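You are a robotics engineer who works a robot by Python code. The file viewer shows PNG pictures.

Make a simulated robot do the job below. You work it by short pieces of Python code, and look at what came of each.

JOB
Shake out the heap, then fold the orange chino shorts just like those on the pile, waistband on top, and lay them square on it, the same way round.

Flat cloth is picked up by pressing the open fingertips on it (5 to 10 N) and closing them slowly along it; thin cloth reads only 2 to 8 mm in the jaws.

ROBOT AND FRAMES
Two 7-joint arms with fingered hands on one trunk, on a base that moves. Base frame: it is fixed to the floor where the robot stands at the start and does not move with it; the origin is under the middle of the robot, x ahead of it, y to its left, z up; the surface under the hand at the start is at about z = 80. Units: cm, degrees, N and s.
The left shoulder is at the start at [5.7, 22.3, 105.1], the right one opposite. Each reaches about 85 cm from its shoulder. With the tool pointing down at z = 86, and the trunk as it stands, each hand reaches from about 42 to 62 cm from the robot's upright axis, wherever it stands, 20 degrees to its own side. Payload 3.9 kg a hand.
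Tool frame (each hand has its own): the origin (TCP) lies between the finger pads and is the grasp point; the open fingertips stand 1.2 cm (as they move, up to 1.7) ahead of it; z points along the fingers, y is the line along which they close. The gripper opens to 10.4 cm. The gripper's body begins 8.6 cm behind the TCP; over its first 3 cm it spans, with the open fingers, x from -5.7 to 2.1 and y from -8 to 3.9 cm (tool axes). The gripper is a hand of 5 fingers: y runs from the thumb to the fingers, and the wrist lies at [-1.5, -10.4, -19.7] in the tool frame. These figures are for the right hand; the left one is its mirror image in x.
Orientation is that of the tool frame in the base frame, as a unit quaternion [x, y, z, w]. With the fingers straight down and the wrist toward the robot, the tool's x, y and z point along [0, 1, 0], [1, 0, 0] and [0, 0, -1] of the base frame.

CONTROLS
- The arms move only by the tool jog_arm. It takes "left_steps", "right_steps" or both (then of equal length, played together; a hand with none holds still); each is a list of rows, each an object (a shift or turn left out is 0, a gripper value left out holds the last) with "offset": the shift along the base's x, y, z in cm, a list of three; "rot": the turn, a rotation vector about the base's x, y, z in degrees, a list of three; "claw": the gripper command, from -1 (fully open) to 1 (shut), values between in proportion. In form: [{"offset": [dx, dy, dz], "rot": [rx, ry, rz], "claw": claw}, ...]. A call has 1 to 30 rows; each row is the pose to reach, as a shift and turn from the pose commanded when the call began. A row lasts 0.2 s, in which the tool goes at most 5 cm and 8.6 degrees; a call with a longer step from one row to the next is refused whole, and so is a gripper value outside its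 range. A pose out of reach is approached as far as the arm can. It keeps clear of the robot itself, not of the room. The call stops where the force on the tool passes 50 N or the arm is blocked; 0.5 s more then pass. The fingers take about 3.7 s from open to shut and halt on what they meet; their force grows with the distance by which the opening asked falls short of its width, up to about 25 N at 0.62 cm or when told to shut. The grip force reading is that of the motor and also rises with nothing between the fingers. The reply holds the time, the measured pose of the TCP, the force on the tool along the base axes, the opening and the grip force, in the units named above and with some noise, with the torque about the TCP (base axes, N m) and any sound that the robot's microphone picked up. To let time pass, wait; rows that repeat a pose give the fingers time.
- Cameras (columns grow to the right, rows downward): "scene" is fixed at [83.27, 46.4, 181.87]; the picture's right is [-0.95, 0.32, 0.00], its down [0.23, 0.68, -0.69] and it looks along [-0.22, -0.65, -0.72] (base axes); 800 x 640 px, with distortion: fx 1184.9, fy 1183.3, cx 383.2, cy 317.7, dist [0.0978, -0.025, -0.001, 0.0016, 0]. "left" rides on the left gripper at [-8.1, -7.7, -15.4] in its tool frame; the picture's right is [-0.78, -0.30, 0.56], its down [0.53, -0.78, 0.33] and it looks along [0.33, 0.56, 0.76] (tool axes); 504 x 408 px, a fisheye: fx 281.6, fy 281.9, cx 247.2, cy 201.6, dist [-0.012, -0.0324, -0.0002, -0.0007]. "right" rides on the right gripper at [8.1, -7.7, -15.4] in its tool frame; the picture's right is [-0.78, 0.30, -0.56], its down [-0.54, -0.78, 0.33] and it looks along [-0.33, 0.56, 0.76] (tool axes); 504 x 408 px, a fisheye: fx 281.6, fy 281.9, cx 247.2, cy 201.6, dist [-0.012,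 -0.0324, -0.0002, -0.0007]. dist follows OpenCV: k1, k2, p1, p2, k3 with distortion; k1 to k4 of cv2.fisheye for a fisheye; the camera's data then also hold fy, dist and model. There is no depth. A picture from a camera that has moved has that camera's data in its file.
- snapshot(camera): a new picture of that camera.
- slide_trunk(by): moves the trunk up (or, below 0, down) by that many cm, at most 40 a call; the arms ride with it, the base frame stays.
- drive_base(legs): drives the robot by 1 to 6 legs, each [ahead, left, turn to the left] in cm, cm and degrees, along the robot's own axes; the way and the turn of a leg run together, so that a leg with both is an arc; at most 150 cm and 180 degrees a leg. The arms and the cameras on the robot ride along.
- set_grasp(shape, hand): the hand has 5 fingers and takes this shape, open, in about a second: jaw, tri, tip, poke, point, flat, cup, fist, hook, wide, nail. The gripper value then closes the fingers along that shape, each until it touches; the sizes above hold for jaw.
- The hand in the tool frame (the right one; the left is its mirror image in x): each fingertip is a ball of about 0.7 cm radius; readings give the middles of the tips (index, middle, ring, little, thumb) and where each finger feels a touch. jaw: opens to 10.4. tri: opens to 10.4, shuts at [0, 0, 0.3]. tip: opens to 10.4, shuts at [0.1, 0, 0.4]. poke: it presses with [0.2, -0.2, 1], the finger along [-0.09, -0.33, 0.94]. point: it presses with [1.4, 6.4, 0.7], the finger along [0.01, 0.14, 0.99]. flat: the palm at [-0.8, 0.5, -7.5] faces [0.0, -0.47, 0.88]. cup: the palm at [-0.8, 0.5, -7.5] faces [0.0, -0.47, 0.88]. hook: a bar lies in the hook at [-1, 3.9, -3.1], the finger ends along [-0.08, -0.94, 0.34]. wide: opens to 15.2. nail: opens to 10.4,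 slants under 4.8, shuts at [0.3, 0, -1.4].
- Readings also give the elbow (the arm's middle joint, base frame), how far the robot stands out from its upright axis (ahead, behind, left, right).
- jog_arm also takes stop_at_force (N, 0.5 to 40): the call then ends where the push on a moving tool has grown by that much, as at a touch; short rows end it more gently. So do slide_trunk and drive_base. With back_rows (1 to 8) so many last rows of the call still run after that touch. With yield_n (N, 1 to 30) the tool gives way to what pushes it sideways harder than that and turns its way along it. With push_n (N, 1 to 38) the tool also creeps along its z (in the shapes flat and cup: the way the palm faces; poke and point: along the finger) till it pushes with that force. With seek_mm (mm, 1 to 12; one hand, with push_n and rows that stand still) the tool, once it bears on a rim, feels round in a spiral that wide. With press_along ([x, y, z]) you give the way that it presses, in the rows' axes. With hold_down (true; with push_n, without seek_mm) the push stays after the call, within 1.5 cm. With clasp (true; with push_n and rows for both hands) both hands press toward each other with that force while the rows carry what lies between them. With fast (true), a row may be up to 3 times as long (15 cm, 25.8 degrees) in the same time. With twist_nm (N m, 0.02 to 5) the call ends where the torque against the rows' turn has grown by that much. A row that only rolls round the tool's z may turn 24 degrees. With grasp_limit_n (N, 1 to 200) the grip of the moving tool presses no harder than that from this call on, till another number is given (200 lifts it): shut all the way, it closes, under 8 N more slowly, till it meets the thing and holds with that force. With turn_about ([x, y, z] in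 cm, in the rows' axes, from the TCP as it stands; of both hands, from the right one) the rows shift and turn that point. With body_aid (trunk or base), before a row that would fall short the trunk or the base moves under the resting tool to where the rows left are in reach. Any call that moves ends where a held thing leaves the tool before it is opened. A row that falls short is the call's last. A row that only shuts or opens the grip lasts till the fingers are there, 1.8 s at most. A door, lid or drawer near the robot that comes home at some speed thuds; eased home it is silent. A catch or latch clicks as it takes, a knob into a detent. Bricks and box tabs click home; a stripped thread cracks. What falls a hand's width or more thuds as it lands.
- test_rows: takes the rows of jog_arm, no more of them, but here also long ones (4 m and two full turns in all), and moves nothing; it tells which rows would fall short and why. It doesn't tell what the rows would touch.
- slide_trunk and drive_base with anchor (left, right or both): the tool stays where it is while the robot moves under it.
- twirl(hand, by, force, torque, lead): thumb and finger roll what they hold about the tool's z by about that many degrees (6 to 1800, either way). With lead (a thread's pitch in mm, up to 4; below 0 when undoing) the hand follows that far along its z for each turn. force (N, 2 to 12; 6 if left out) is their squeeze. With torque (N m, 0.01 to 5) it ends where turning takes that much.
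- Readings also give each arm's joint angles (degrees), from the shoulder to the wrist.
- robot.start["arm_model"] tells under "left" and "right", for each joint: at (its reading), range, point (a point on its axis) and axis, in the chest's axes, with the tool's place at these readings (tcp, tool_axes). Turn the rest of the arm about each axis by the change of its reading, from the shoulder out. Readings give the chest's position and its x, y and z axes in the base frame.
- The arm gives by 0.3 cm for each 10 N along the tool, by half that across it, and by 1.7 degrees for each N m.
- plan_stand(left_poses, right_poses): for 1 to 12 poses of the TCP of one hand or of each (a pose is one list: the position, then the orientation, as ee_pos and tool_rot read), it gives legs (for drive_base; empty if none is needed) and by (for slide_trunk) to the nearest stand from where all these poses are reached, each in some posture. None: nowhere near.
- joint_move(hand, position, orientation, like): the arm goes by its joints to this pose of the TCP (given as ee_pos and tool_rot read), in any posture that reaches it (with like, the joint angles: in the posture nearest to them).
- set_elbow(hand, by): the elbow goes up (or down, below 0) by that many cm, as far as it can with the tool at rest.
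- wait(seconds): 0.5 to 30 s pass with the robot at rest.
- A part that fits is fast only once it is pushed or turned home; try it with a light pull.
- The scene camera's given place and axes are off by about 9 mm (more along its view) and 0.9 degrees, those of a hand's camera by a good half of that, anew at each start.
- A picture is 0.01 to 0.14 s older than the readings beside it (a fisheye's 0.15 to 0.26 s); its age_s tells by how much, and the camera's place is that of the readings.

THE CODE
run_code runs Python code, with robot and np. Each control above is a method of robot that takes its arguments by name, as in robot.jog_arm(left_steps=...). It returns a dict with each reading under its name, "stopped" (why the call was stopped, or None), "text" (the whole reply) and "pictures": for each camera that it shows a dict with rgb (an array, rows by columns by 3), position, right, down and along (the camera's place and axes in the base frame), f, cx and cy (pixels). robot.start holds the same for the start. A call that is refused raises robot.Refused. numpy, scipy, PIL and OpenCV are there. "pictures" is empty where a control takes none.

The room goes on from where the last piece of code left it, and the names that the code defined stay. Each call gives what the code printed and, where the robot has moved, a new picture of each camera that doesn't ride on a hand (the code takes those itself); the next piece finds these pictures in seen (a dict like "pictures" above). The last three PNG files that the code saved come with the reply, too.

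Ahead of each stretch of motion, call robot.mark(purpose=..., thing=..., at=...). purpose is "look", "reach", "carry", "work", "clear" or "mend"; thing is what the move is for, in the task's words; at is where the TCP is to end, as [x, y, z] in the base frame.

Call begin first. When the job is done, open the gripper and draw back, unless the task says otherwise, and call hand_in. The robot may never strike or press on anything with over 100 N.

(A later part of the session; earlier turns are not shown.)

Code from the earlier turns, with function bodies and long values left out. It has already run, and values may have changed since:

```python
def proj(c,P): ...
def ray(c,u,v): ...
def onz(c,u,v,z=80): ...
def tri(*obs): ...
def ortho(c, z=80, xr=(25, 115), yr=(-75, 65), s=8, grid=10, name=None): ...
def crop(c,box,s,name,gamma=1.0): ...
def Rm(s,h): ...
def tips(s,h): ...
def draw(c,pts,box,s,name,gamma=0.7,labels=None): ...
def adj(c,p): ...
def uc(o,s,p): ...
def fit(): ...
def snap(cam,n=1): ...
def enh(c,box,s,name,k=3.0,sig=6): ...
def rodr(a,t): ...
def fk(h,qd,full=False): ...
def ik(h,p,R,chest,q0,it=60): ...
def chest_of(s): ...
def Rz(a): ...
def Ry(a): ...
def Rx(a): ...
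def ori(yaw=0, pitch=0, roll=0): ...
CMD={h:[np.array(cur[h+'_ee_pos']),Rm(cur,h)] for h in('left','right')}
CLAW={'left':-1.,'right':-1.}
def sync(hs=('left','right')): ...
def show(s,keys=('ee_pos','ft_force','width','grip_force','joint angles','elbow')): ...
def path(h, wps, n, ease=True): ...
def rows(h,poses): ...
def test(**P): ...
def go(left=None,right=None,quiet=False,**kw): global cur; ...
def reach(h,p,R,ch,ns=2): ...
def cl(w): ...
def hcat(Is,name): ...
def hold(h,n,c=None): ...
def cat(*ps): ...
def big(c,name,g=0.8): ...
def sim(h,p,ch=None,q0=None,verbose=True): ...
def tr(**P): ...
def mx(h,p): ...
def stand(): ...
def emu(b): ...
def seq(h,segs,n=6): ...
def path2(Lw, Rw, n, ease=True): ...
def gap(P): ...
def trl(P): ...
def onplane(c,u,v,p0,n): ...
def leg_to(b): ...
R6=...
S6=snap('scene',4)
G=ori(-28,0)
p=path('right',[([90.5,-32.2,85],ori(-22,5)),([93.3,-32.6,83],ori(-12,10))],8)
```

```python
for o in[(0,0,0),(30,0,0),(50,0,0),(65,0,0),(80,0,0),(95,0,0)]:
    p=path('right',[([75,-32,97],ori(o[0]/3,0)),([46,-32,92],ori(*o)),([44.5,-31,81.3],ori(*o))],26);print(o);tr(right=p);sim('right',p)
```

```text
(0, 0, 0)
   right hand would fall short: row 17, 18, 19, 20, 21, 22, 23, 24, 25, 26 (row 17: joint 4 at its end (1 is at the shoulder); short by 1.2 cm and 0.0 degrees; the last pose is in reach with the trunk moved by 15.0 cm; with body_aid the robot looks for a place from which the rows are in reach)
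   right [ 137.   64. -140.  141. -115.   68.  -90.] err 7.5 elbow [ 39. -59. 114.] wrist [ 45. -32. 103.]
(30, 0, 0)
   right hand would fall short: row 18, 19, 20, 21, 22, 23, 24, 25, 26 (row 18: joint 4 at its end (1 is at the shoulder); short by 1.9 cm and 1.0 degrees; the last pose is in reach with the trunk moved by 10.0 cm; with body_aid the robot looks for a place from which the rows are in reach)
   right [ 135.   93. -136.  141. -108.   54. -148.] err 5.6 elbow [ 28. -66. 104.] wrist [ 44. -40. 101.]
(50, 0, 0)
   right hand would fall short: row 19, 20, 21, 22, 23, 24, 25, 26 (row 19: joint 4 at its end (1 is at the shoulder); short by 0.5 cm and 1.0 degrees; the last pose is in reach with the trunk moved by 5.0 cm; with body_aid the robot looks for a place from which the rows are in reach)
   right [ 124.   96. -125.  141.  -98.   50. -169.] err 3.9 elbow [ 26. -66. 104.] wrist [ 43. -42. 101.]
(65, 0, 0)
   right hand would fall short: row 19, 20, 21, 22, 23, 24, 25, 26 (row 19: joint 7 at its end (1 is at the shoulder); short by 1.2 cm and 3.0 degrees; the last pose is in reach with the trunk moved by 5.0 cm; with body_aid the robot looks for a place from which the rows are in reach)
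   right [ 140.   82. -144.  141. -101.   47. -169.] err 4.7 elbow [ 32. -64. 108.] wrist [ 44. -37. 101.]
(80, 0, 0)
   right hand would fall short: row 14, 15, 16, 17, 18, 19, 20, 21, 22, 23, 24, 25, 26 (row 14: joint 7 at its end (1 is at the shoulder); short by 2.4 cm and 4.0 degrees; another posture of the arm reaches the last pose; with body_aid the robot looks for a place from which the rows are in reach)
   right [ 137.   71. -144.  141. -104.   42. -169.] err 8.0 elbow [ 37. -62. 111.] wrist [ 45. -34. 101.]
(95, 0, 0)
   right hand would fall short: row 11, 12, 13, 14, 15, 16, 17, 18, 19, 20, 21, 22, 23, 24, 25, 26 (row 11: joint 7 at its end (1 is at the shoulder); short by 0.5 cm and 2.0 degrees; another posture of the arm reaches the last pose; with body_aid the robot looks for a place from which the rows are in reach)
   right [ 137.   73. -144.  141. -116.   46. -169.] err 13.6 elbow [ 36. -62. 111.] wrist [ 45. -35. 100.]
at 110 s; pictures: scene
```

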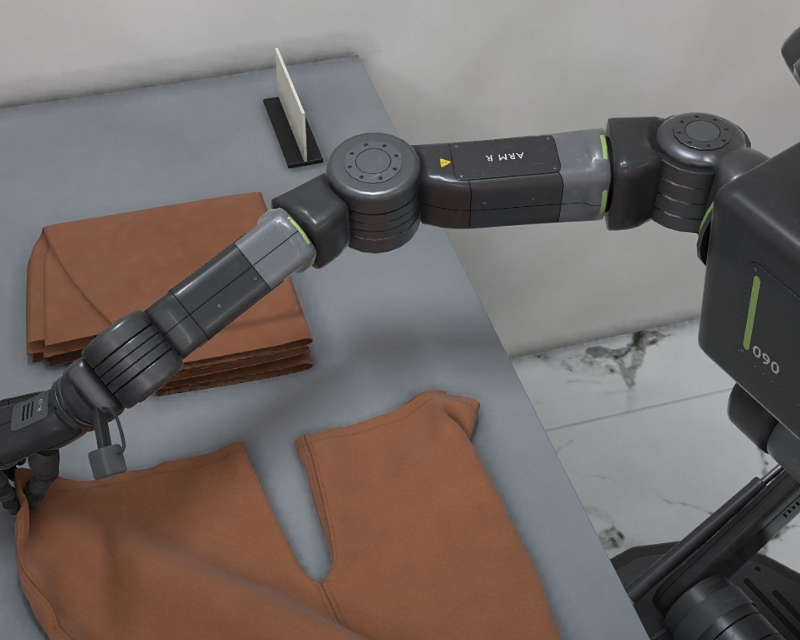

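```python
def chain(h,*parts):
    # parts: ('rows',[poses]) or ('path',wps,n,ease); each starts where the last ended
    sv=list(CMD[h]);svc=CLAW[h];out=[]
    for pt in parts:
        q_=pt[1] if pt[0]=='rows' else path(h,*pt[1:])
        out+=q_;CMD[h]=[np.array(q_[-1][0],float),q_[-1][1]];CLAW[h]=q_[-1][2]
    CMD[h]=sv;CLAW[h]=svc;return out
G=ori(-8,5);p0=np.array([93.2,-32.2,82])
p=chain('right',('path',[(p0,G)],2,False),('rows',[(p0,G,cl(4))]),('path',[(p0+[1.8,0,1],G,cl(4.5)),(p0+[2,0,5],G),([85,-31.5,96],ori(0,0)),([56,-31,94],ori(25,0),cl(4.5))],18))
print(mx('right',p))
if tr(right=p):
    robot.mark(purpose='reach',thing='near hem corner of the shorts',at=[44.5,-31,81.5])
    go(right=p)
    R8=snap('right',2);S8=snap('scene')
    cur=robot.slide_trunk(by=12,anchor='both');sync();show(cur);print(cur['chest axes'])
    big(R8,'r.png');hcat([ortho(R8,80.5,(30,105),(-50,25),11,5),ortho(S8,80.5,(30,105),(-50,0),11,5)],'a.png')
```

```text
(np.float64(3.779119144683877), np.float64(3.2011655678981623))
   every row is in reach
stopped: None t 115.2
left {'ee_pos': [50.96, 9.54, 83.99], 'ft_force': [0.2, -0.4, -0.4], 'width': 0.0, 'grip_force': 24.8, 'joint angles': [56.5, 65.4, -57.6, 110.0, 137.0, -43.1, -89.7], 'elbow': [16.3, 40.6, 95.8]}
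right {'ee_pos': [55.97, -31.01, 94.03], 'ft_force': [0.7, 0.7, -0.2], 'width': 4.48, 'grip_force': 0.1, 'joint angles': [112.6, 79.4, -84.6, 134.1, -100.7, 74.2, -135.5], 'elbow': [34.3, -63.5, 107.4]}
[9.57, -13.36, 12.0] [11.69, -12.98, 105.95] [-17.7, 21.4]
stopped: None t 117.6
left {'ee_pos': [50.88, 9.52, 83.94], 'ft_force': [0.2, -0.5, -0.3], 'width': 0.0, 'grip_force': 25.0, 'joint angles': [42.0, 53.2, -61.4, 89.4, 140.4, -46.6, -109.7], 'elbow': [15.9, 36.5, 102.4]}
right {'ee_pos': [55.98, -31.05, 94.04], 'ft_force': [0.9, 0.1, -0.2], 'width': 4.48, 'grip_force': 0.1, 'joint angles': [95.6, 75.6, -102.7, 128.8, -123.4, 55.8, -128.8], 'elbow': [32.8, -63.2, 118.1]}
[9.57, -13.36, 12.0] [8.05, -13.78, 118.01] [-29.7, 9.4]
[[0.9775, 0.2079, -0.0359], [-0.208, 0.9781, 0.0003], [0.0352, 0.0072, 0.9994]]
at 118 s; pictures: scene, r.png, a.png
```

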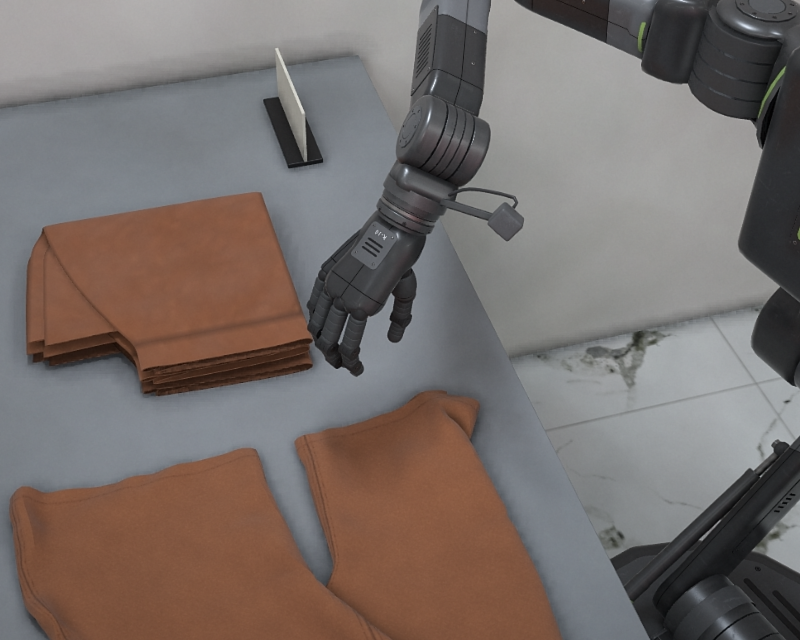

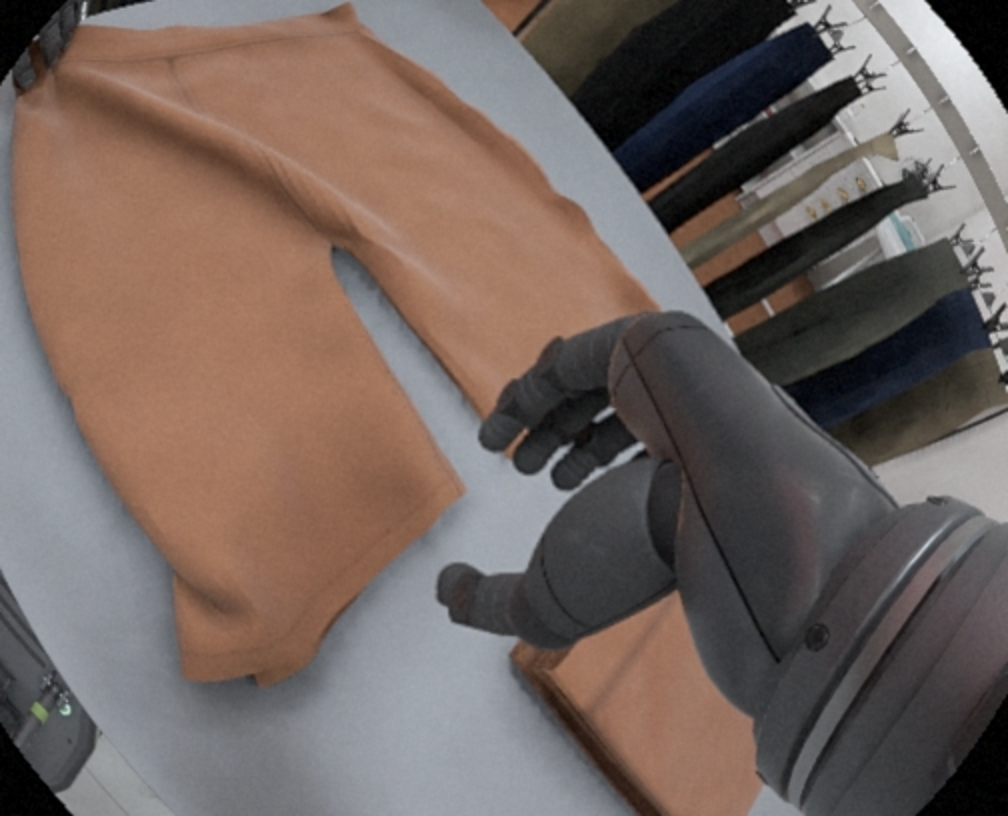

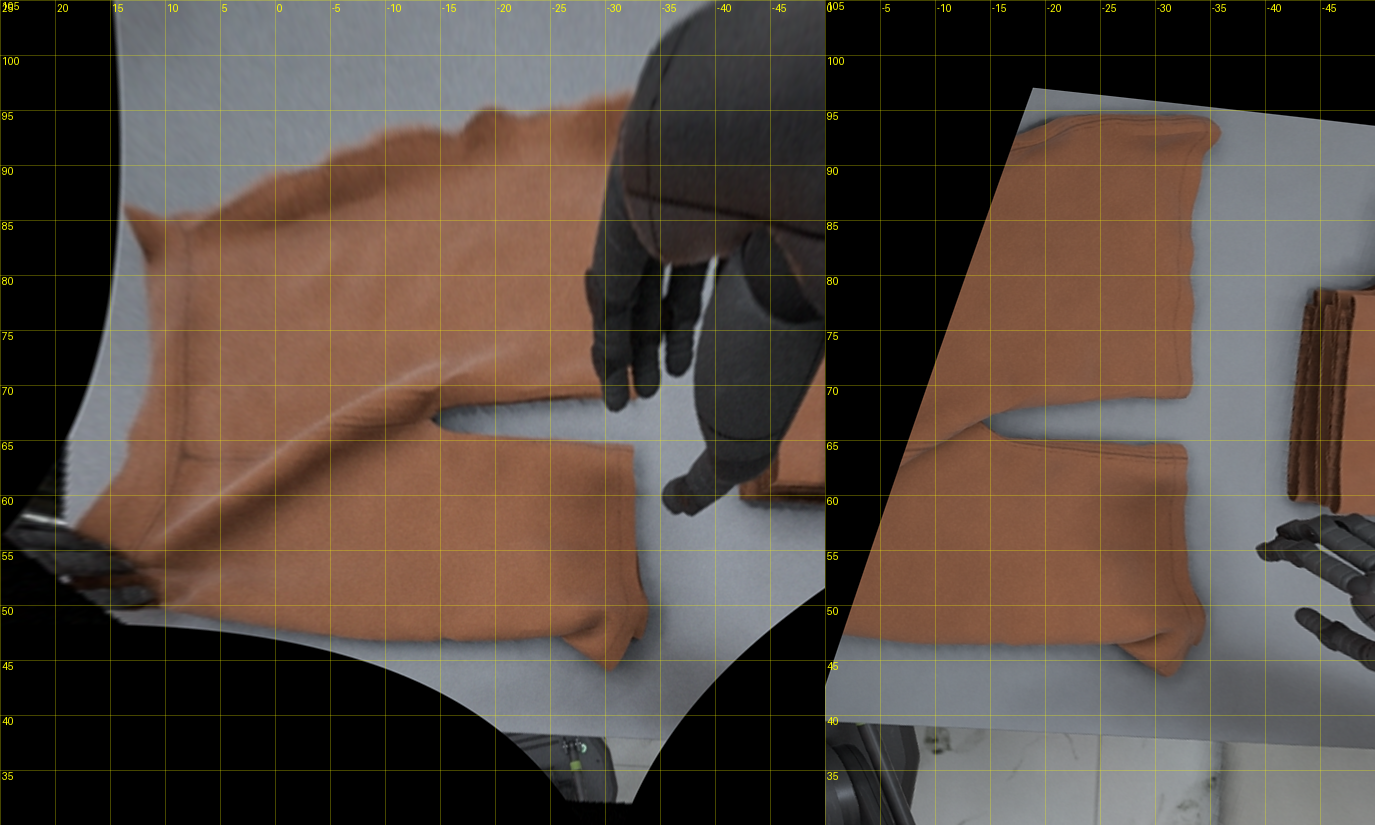

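```python
S8=snap('scene',4)
hcat([enh(R8,(70,260,190,360),7,'t.png',2,3),enh(S8,(390,375,510,475),7,'t.png',2,3)],'a.png')
print(tri((R8,93,340),(S8,478.5,403)),tri((R8,87,286),(S8,471,440)),tri((R8,129,342),(S8,446,393)))
print('far waist',tri((R8,175,2),(R6,71,125)))
```

```text
(array([ 43.91, -30.48,  81.25]), [0.12, 0.12]) (array([ 46.83, -25.94,  81.32]), [0.27, 0.27]) (array([ 46.81, -32.86,  81.44]), [0.08, 0.08])
far waist (array([85.14, 12.77, 80.99]), [0.38, 0.38])
at 118 s; pictures: t.png, a.png
```

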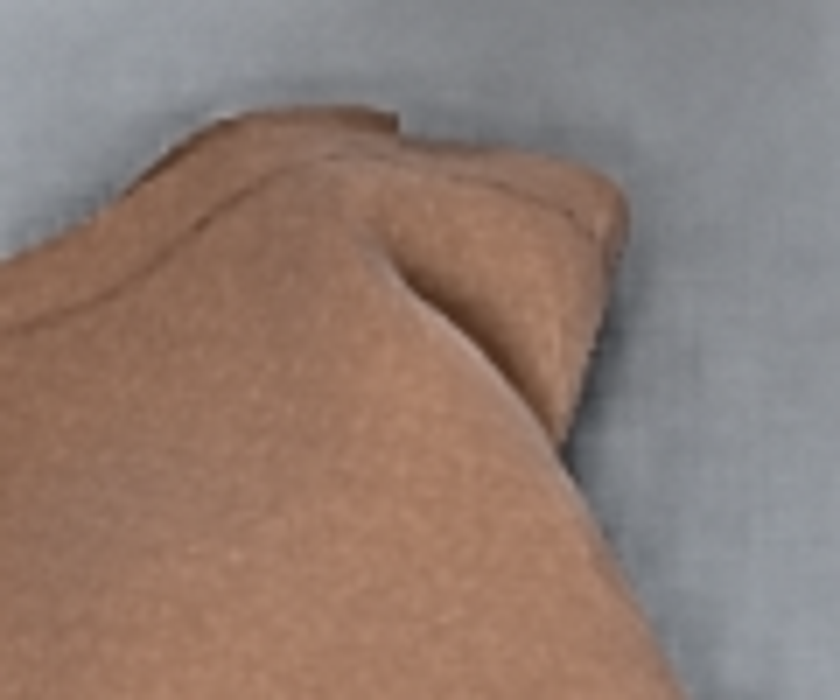

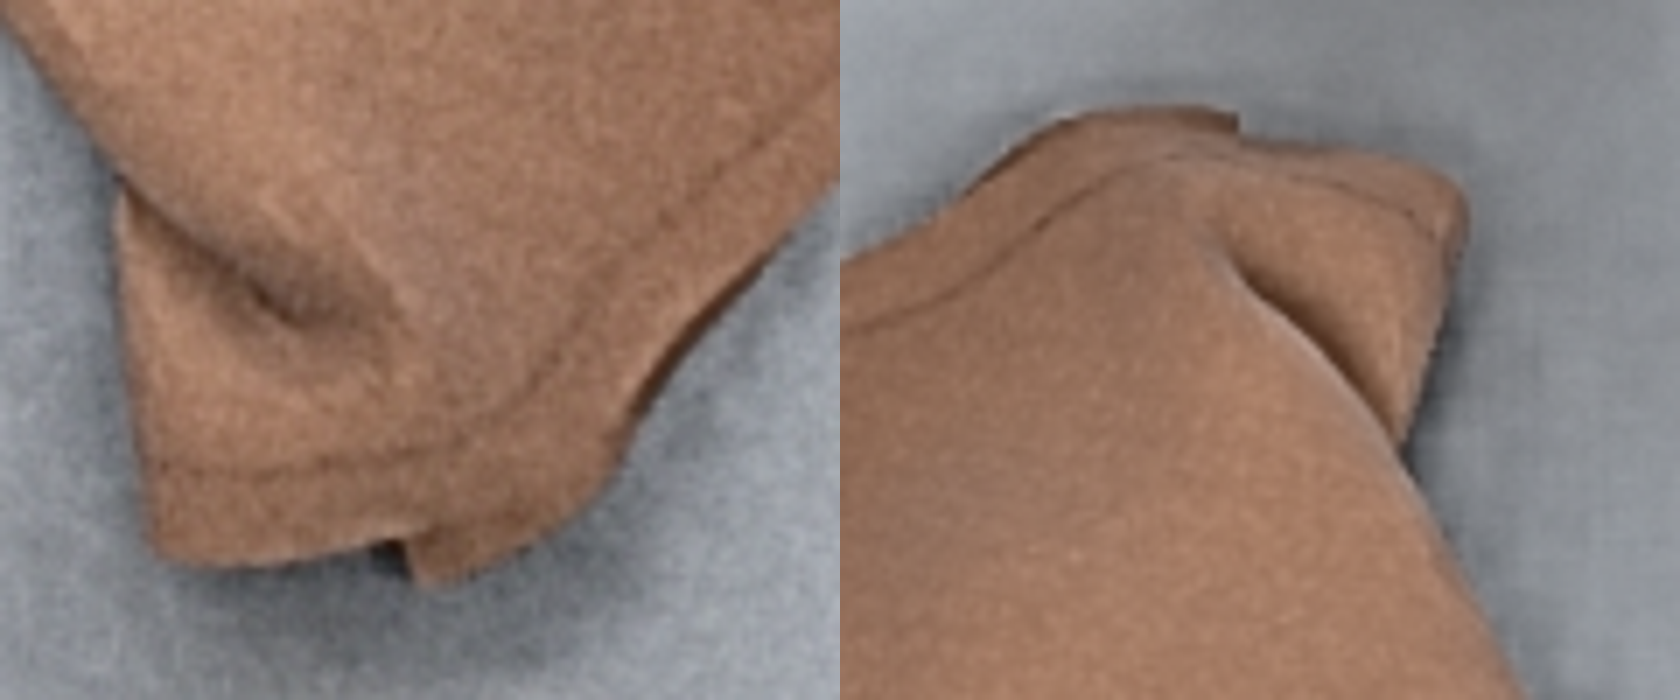

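```python
G=ori(8,0)
p=path('right',[([45.5,-30,87],G,cl(4.8)),([44.8,-29.9,81.9],G,cl(4.8))],11)
if tr(right=p):
    go(right=p,quiet=True);print(cur['right_ee_pos'],cur['right_ft_force'])
    Ra_=snap('right')
    go(right=hold('right',4)+hold('right',7,1.0)+[(CMD['right'][0],CMD['right'][1],1.0)]*1,push_n=6)
    R9=snap('right',2);S9=snap('scene')
    hcat([crop(Ra_,(150,150,330,330),4,'t.png',0.6),crop(R9,(150,150,330,330),4,'t.png',0.6)],'a.png')
    crop(S9,(390,330,530,460),7,'b.png',0.6)
```

```text
right hand would fall short: row 5, 6, 7, 8, 9, 10, 11 (row 5: joint 4 at its end (1 is at the shoulder); short by 0.7 cm and 1.0 degrees; another posture of the arm reaches the last pose; with body_aid the robot looks for a place from which the rows are in reach)
at 118 s; pictures: scene
```

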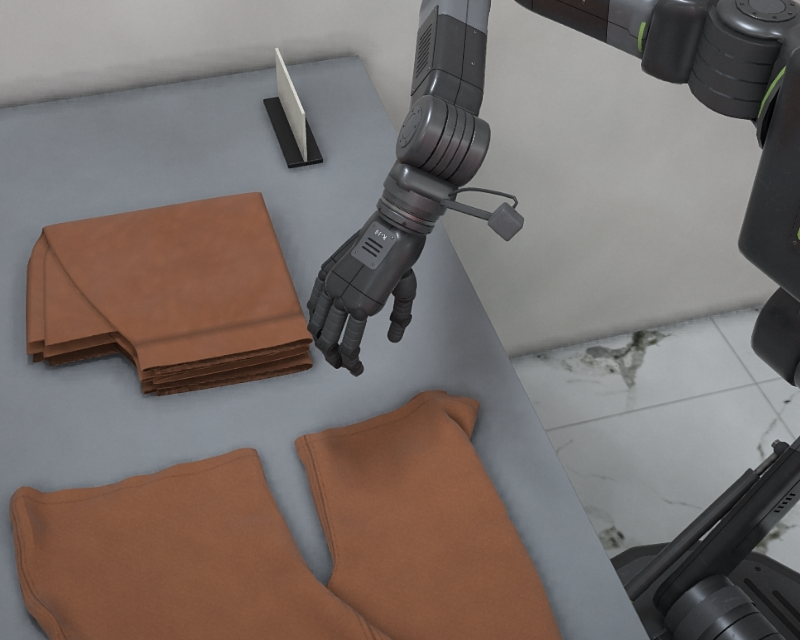

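```python
for yaw in(15,22,30,38):
    G=ori(yaw,0)
    p=path('right',[([46.5,-30,86],G,cl(4.8)),([44.8,-29.9,83.5],G),([44.8,-29.9,81.3],G,cl(4.8)),([47,-30,88],G),([55,-30,100],G)],20);print(yaw);tr(right=p);sim('right',p[:11])
```

```text
15
   right hand would fall short: row 12 (row 12: joint 4 at its end (1 is at the shoulder); short by 1.1 cm and 0.0 degrees; another posture of the arm reaches the last pose; with body_aid the robot looks for a place from which the rows are in reach)
   right [   1.   56.  -22.  141. -155.   79. -131.] err 1.2 elbow [ 23. -60.  99.] wrist [ 37. -34. 105.]
22
   every row is in reach
   right [   7.   67.  -32.  141. -152.   68. -127.] err 0.8 elbow [ 25. -63. 105.] wrist [ 37. -35. 105.]
30
   every row is in reach
   right [  44.   79.  -74.  141. -152.   54. -121.] err 0.2 elbow [ 29. -64. 112.] wrist [ 38. -36. 105.]
38
   every row is in reach
   right [  82.   80. -113.  139. -149.   44. -124.] err 0.0 elbow [ 30. -64. 116.] wrist [ 39. -38. 105.]
at 118 s; pictures: scene
```

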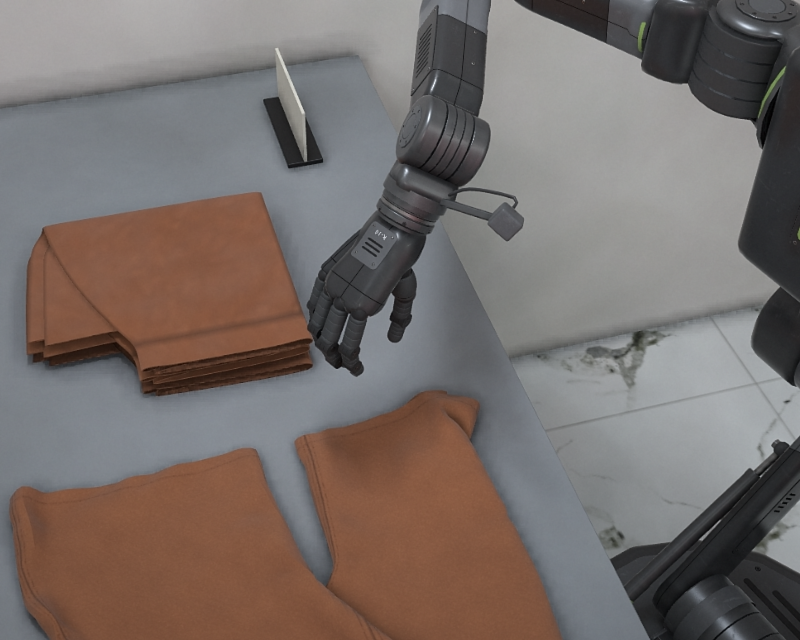

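```python
G=ori(27,0)
p=path('right',[([46,-30.6,86.5],G,cl(4.8)),([44.4,-30.6,83.3],G),([44.9,-30.3,81.9],G,cl(4.8))],12)
if tr(right=p):
    go(right=p,quiet=True);print(cur['right_ee_pos'],cur['right_ft_force'])
    Ra_=snap('right')
    go(right=hold('right',4)+hold('right',7,1.0)+[(CMD['right'][0],CMD['right'][1],1.0)]*1,push_n=6)
    R9=snap('right',2);S9=snap('scene')
    hcat([crop(Ra_,(150,150,330,330),4,'t.png',0.6),crop(R9,(150,150,330,330),4,'t.png',0.6)],'a.png')
    crop(S9,(390,330,530,460),7,'b.png',0.6)
```

```text
every row is in reach
[44.91, -30.26, 81.98] [0.5, 0.0, 0.0]
stopped: None t 125.2
left {'ee_pos': [50.85, 9.53, 84.05], 'ft_force': [0.1, -0.8, -0.2], 'width': 0.0, 'grip_force': 24.5, 'joint angles': [41.9, 53.0, -61.4, 89.0, 140.4, -46.7, -109.9], 'elbow': [15.9, 36.4, 102.6]}
right {'ee_pos': [45.02, -30.16, 81.34], 'ft_force': [2.0, -0.4, 7.0], 'width': 0.91, 'grip_force': 24.6, 'joint angles': [43.2, 76.4, -82.7, 138.4, -165.0, 53.8, -111.0], 'elbow': [29.4, -64.1, 111.1]}
[9.58, -13.36, 12.0] [7.91, -13.78, 118.23] [-29.7, 9.4]
at 125 s; pictures: scene, t.png, a.png, b.png
```

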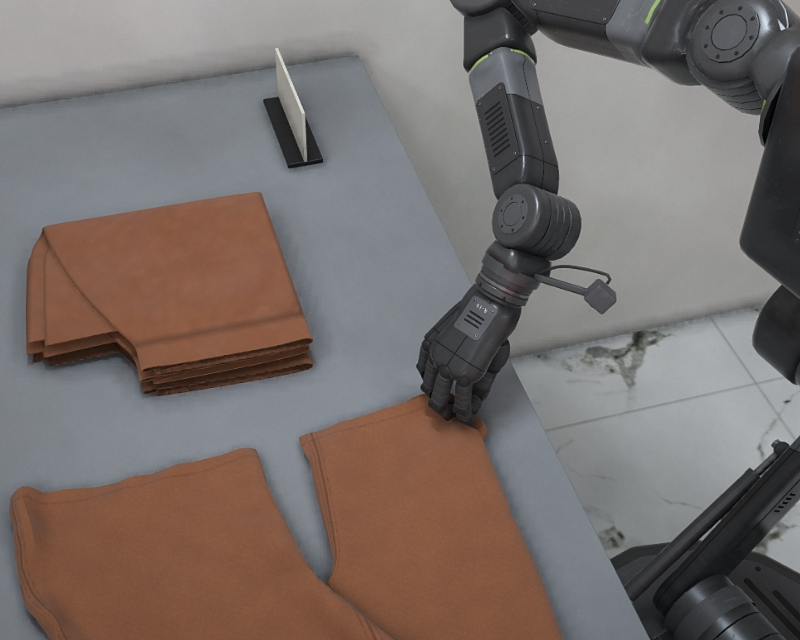

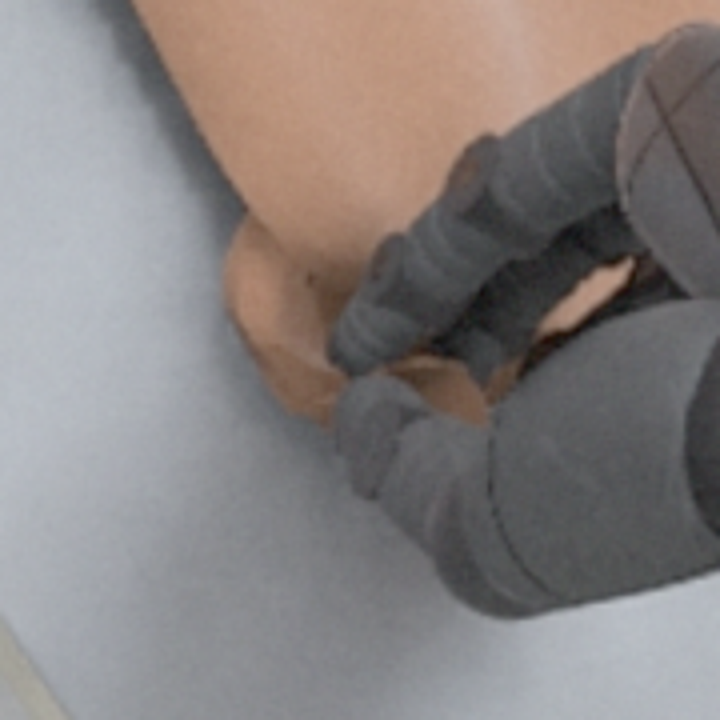

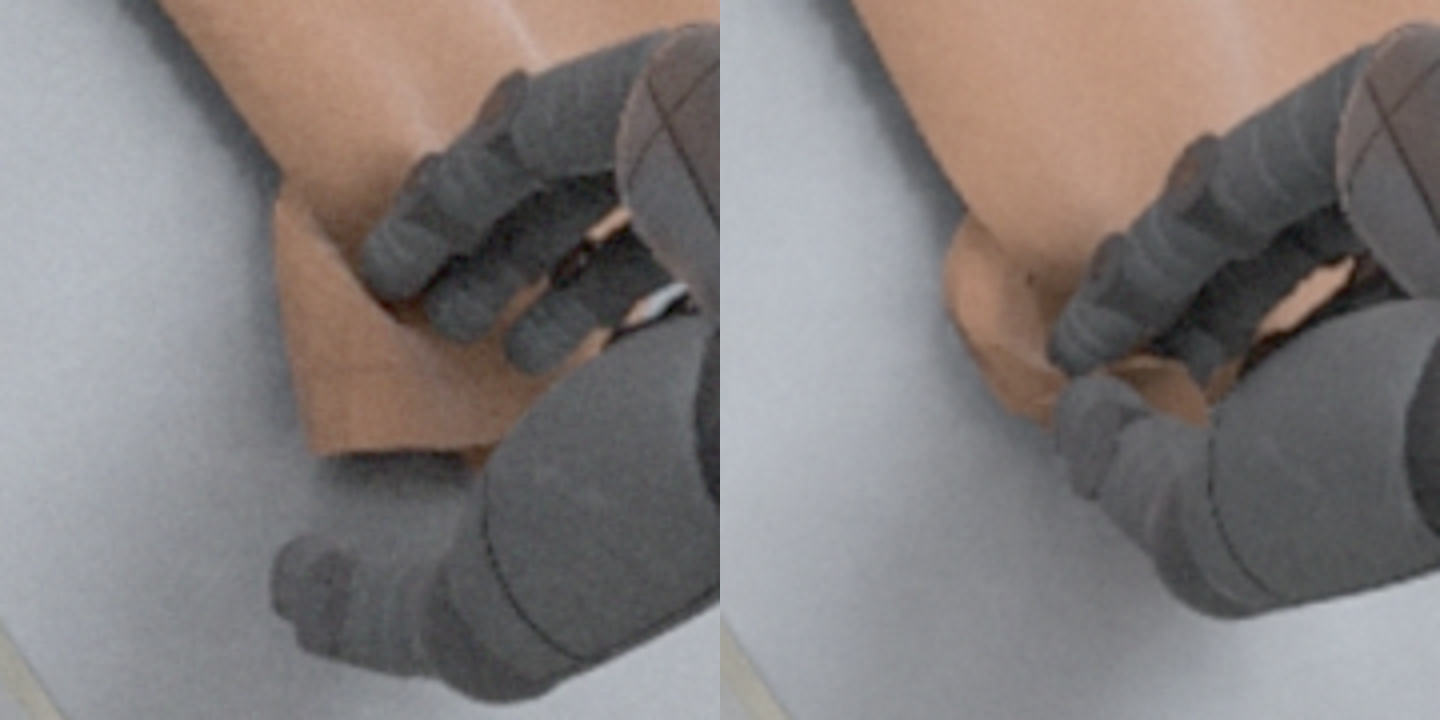

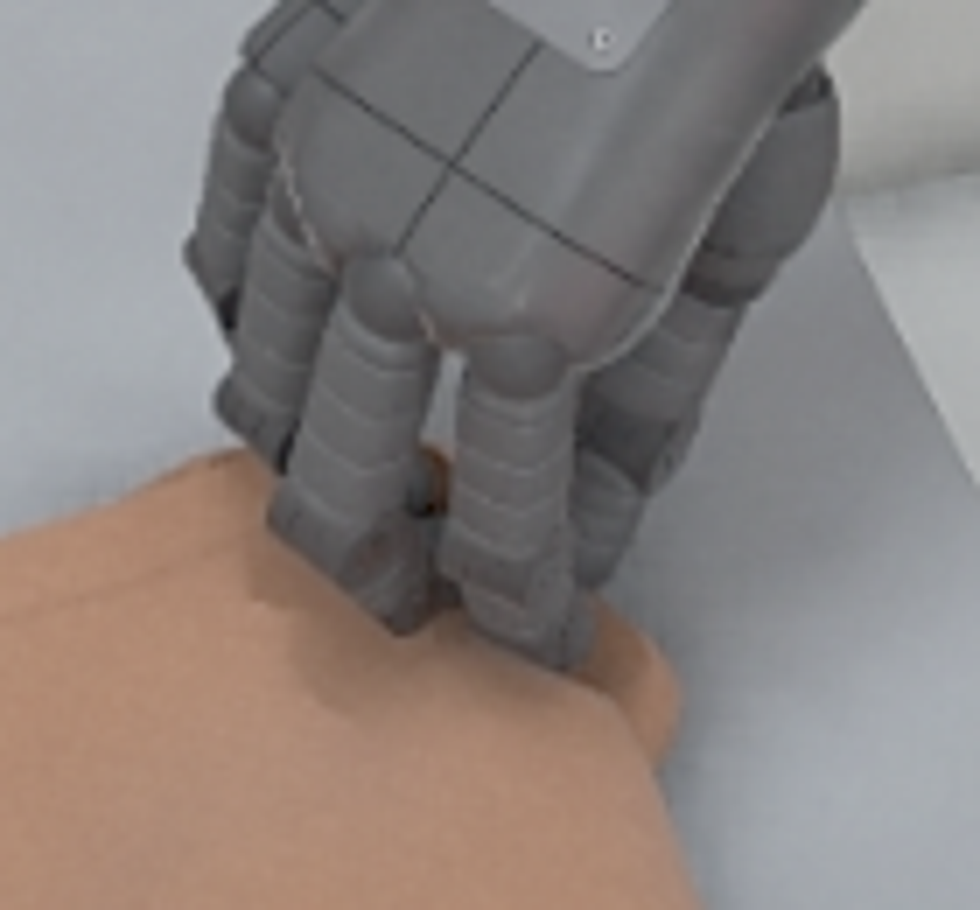

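```python
Lw=[([51.3,9.5,86.5],ori(-80,32,17)),([53,9.5,90.5],ori(-72,30,12)),([58,9.5,94.3],ori(-58,27,2)),([65,9.5,96],ori(-45,25,-10))]
Rw=[([45.6,-30.6,85],ori(27,0)),([48.3,-31.3,92],ori(27,0)),([55.5,-32,101],ori(25,3)),([65.5,-32.2,105.5],ori(20,8))]
P=path2(Lw,Rw,16);print(gap(P).round(1))
if trl(P):
    robot.mark(purpose='work',thing='shorts: fold one leg onto the other',at=[93,-32.5,83])
    go(**P)
    L9=snap('left');R9=snap('right');big(L9,'l.png');big(R9,'r.png')
```

```text
[40.3 40.5 40.6 40.8 40.9 41.1 41.3 41.6 41.9 42.1 42.3 42.4 42.5 42.6 42.7 42.8]
   every row is in reach
stopped: None t 129.6
left {'ee_pos': [65.13, 9.55, 96.04], 'ft_force': [-0.3, -1.2, -0.7], 'width': 0.0, 'grip_force': 24.7, 'joint angles': [74.7, 42.3, -78.0, 75.8, 127.1, -39.8, -48.6], 'elbow': [26.9, 34.1, 111.0]}
right {'ee_pos': [65.46, -32.33, 105.09], 'ft_force': [0.1, 1.3, -0.9], 'width': 0.02, 'grip_force': 25.1, 'joint angles': [66.6, 66.0, -48.9, 114.3, -118.2, 73.6, -144.4], 'elbow': [36.1, -60.5, 113.1]}
[9.57, -13.36, 12.0] [8.1, -13.8, 118.25] [-29.7, 9.4]
at 130 s; pictures: scene, l.png, r.png
```

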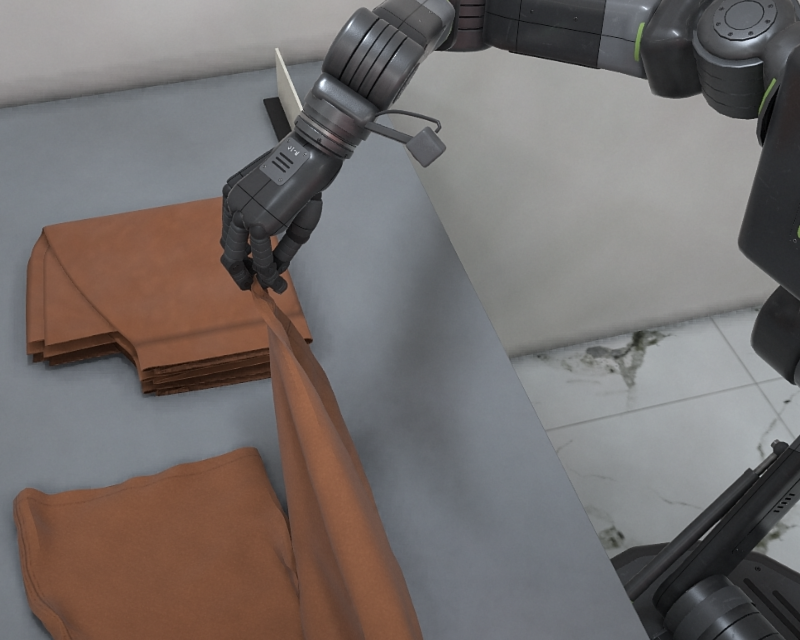

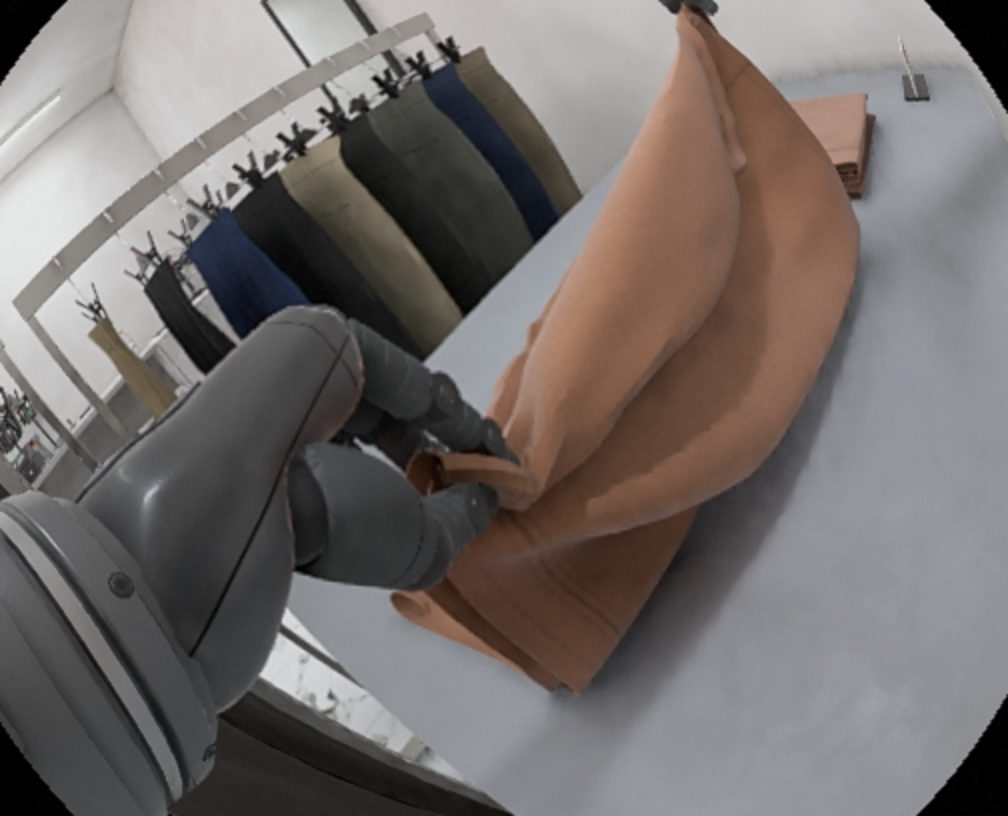

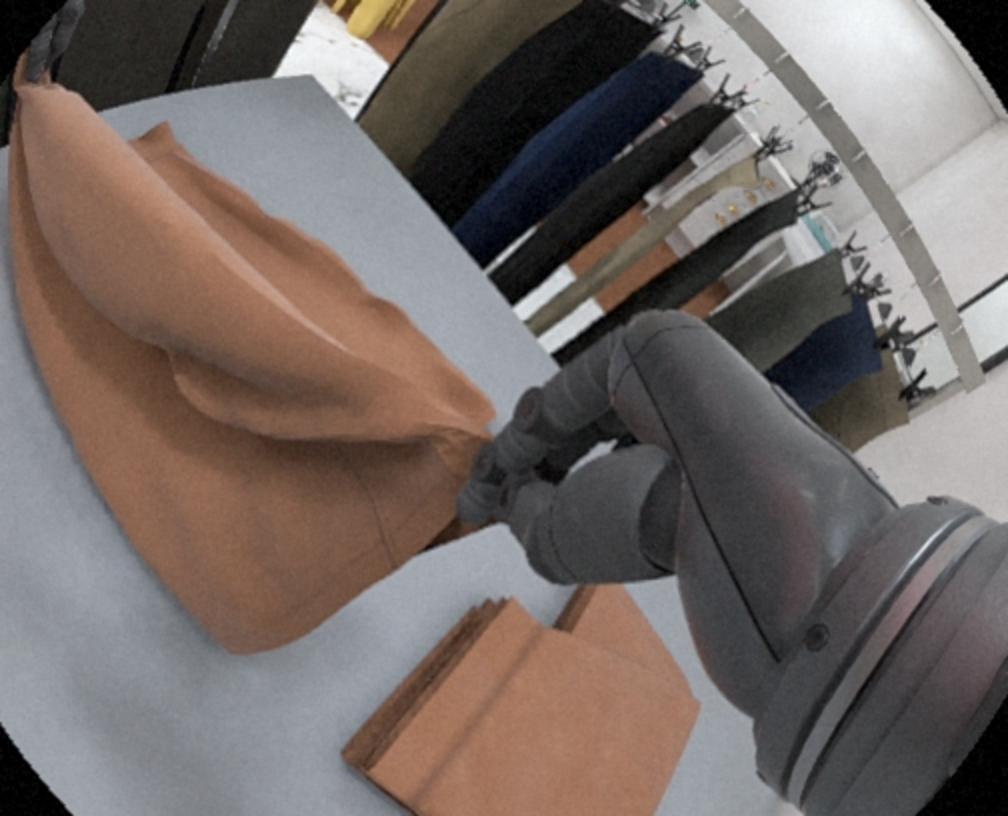

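```python
L9=snap('left',3);R9=snap('right',3);S9=snap('scene',3)
enh(R9,(0,20,300,340),4,'a.png',3,3);enh(L9,(180,0,450,360),4,'b.png',3,3);enh(S9,(200,240,440,640),3,'c.png',3,3)
print(cur['right_fingertips'],cur['left_fingertips'])
```

```text
[[0.53, -0.26, -0.03], [-1.39, 1.21, 0.62], [-2.83, 0.25, -0.03], [-4.29, 0.41, -1.19], [-0.23, 1.1, -0.51]] [[-0.98, 0.92, 0.61], [1.33, 0.63, 0.45], [2.8, 0.04, 0.06], [4.19, 0.19, -1.16], [0.1, 0.2, -0.07]]
at 130 s; pictures: a.png, b.png, c.png
```

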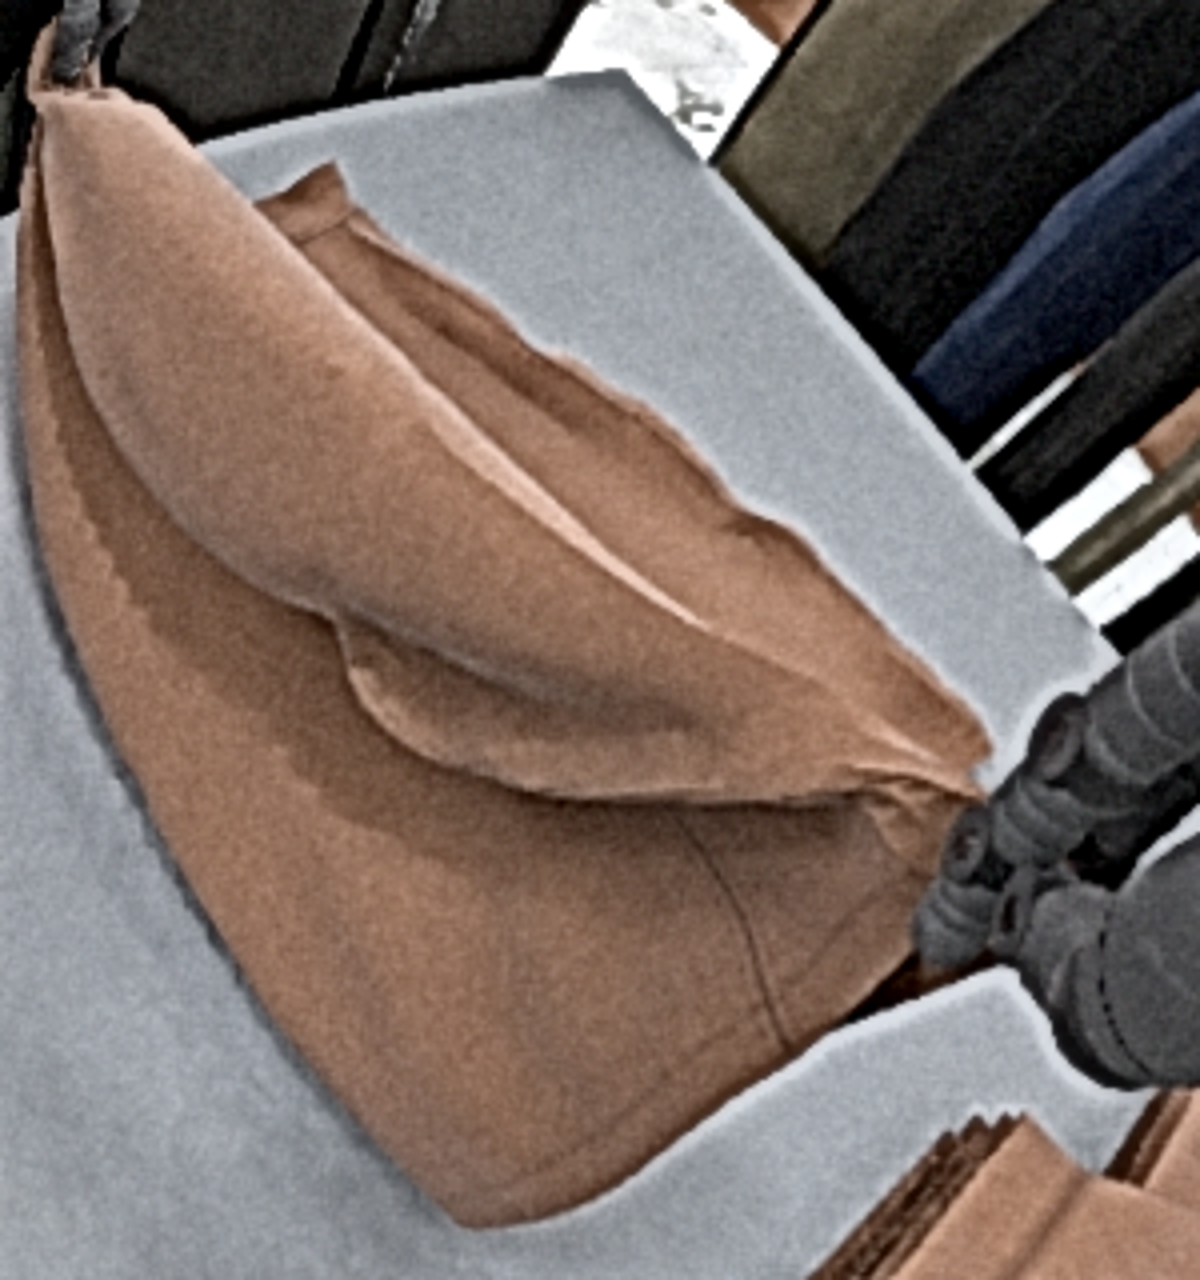

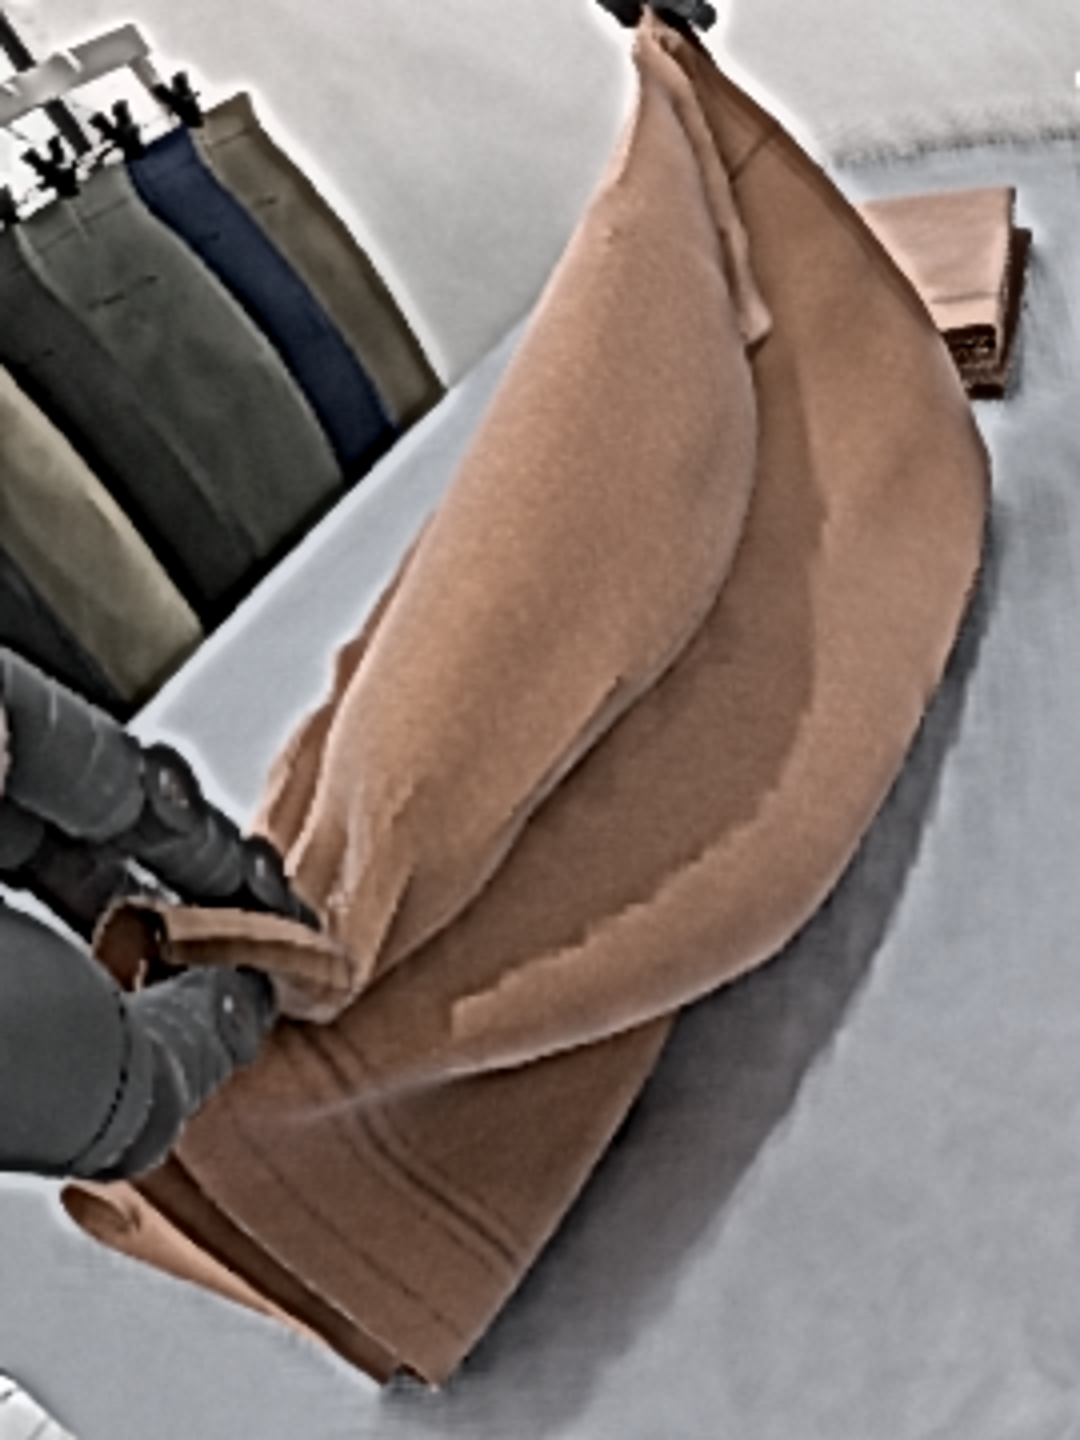

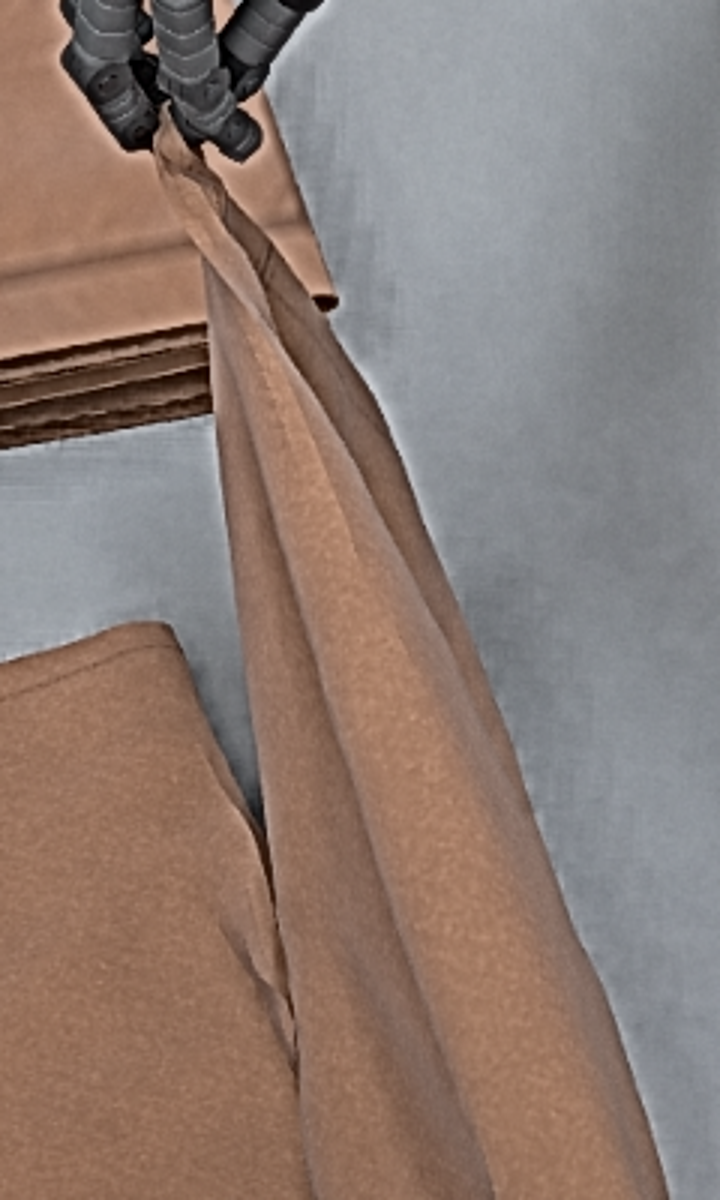

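```python
cur=robot.slide_trunk(by=-20,anchor='both');sync();show(cur);print(cur['chest axes'])
Lw=[([70,9.5,94.3],ori(-35,20,-18)),([82.3,9.5,84],ori(-12,8,-38))]
Rw=[([72.5,-32.4,101],ori(15,8)),([91.5,-32.5,83.5],ori(0,5))]
P=path2(Lw,Rw,14);print(gap(P).round(1))
if trl(P):
    go(**P)
    L9=snap('left');R9=snap('right');big(L9,'l.png');big(R9,'r.png')
```

```text
stopped: None t 133.9
left {'ee_pos': [65.11, 9.64, 96.1], 'ft_force': [0.0, -1.5, -0.7], 'width': 0.0, 'grip_force': 24.7, 'joint angles': [113.3, 51.7, -74.2, 94.5, 119.9, -51.2, -16.2], 'elbow': [30.6, 38.9, 98.7]}
right {'ee_pos': [65.42, -32.37, 105.21], 'ft_force': [0.2, 1.4, -1.0], 'width': 0.02, 'grip_force': 24.7, 'joint angles': [111.4, 55.5, -35.4, 107.0, -102.3, 110.6, -146.7], 'elbow': [48.2, -54.9, 98.9]}
[9.57, -13.36, 12.0] [15.72, -12.15, 97.02] [-9.7, 29.4]
[[0.9324, 0.1984, -0.302], [-0.208, 0.9781, 0.0003], [0.2955, 0.0625, 0.9533]]
[42.9 42.7 42.6 42.5 42.4 42.4 42.4 42.4 42.5 42.6 42.7 42.8 42.9 43. ]
   every row is in reach
stopped: None t 137.6
left {'ee_pos': [82.31, 9.49, 83.9], 'ft_force': [-0.1, -0.7, 0.0], 'width': 0.0, 'grip_force': 24.8, 'joint angles': [105.0, 23.3, -78.7, 44.9, 122.3, -53.0, -5.3], 'elbow': [42.5, 27.8, 94.7]}
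right {'ee_pos': [91.52, -32.43, 83.42], 'ft_force': [-0.7, 1.7, -0.3], 'width': 0.01, 'grip_force': 24.7, 'joint angles': [99.4, 40.4, -59.5, 64.4, -128.5, 72.7, -149.6], 'elbow': [53.4, -47.3, 93.0]}
[9.57, -13.36, 12.0] [15.97, -12.12, 96.8] [-9.7, 29.4]
at 138 s; pictures: scene, l.png, r.png
```

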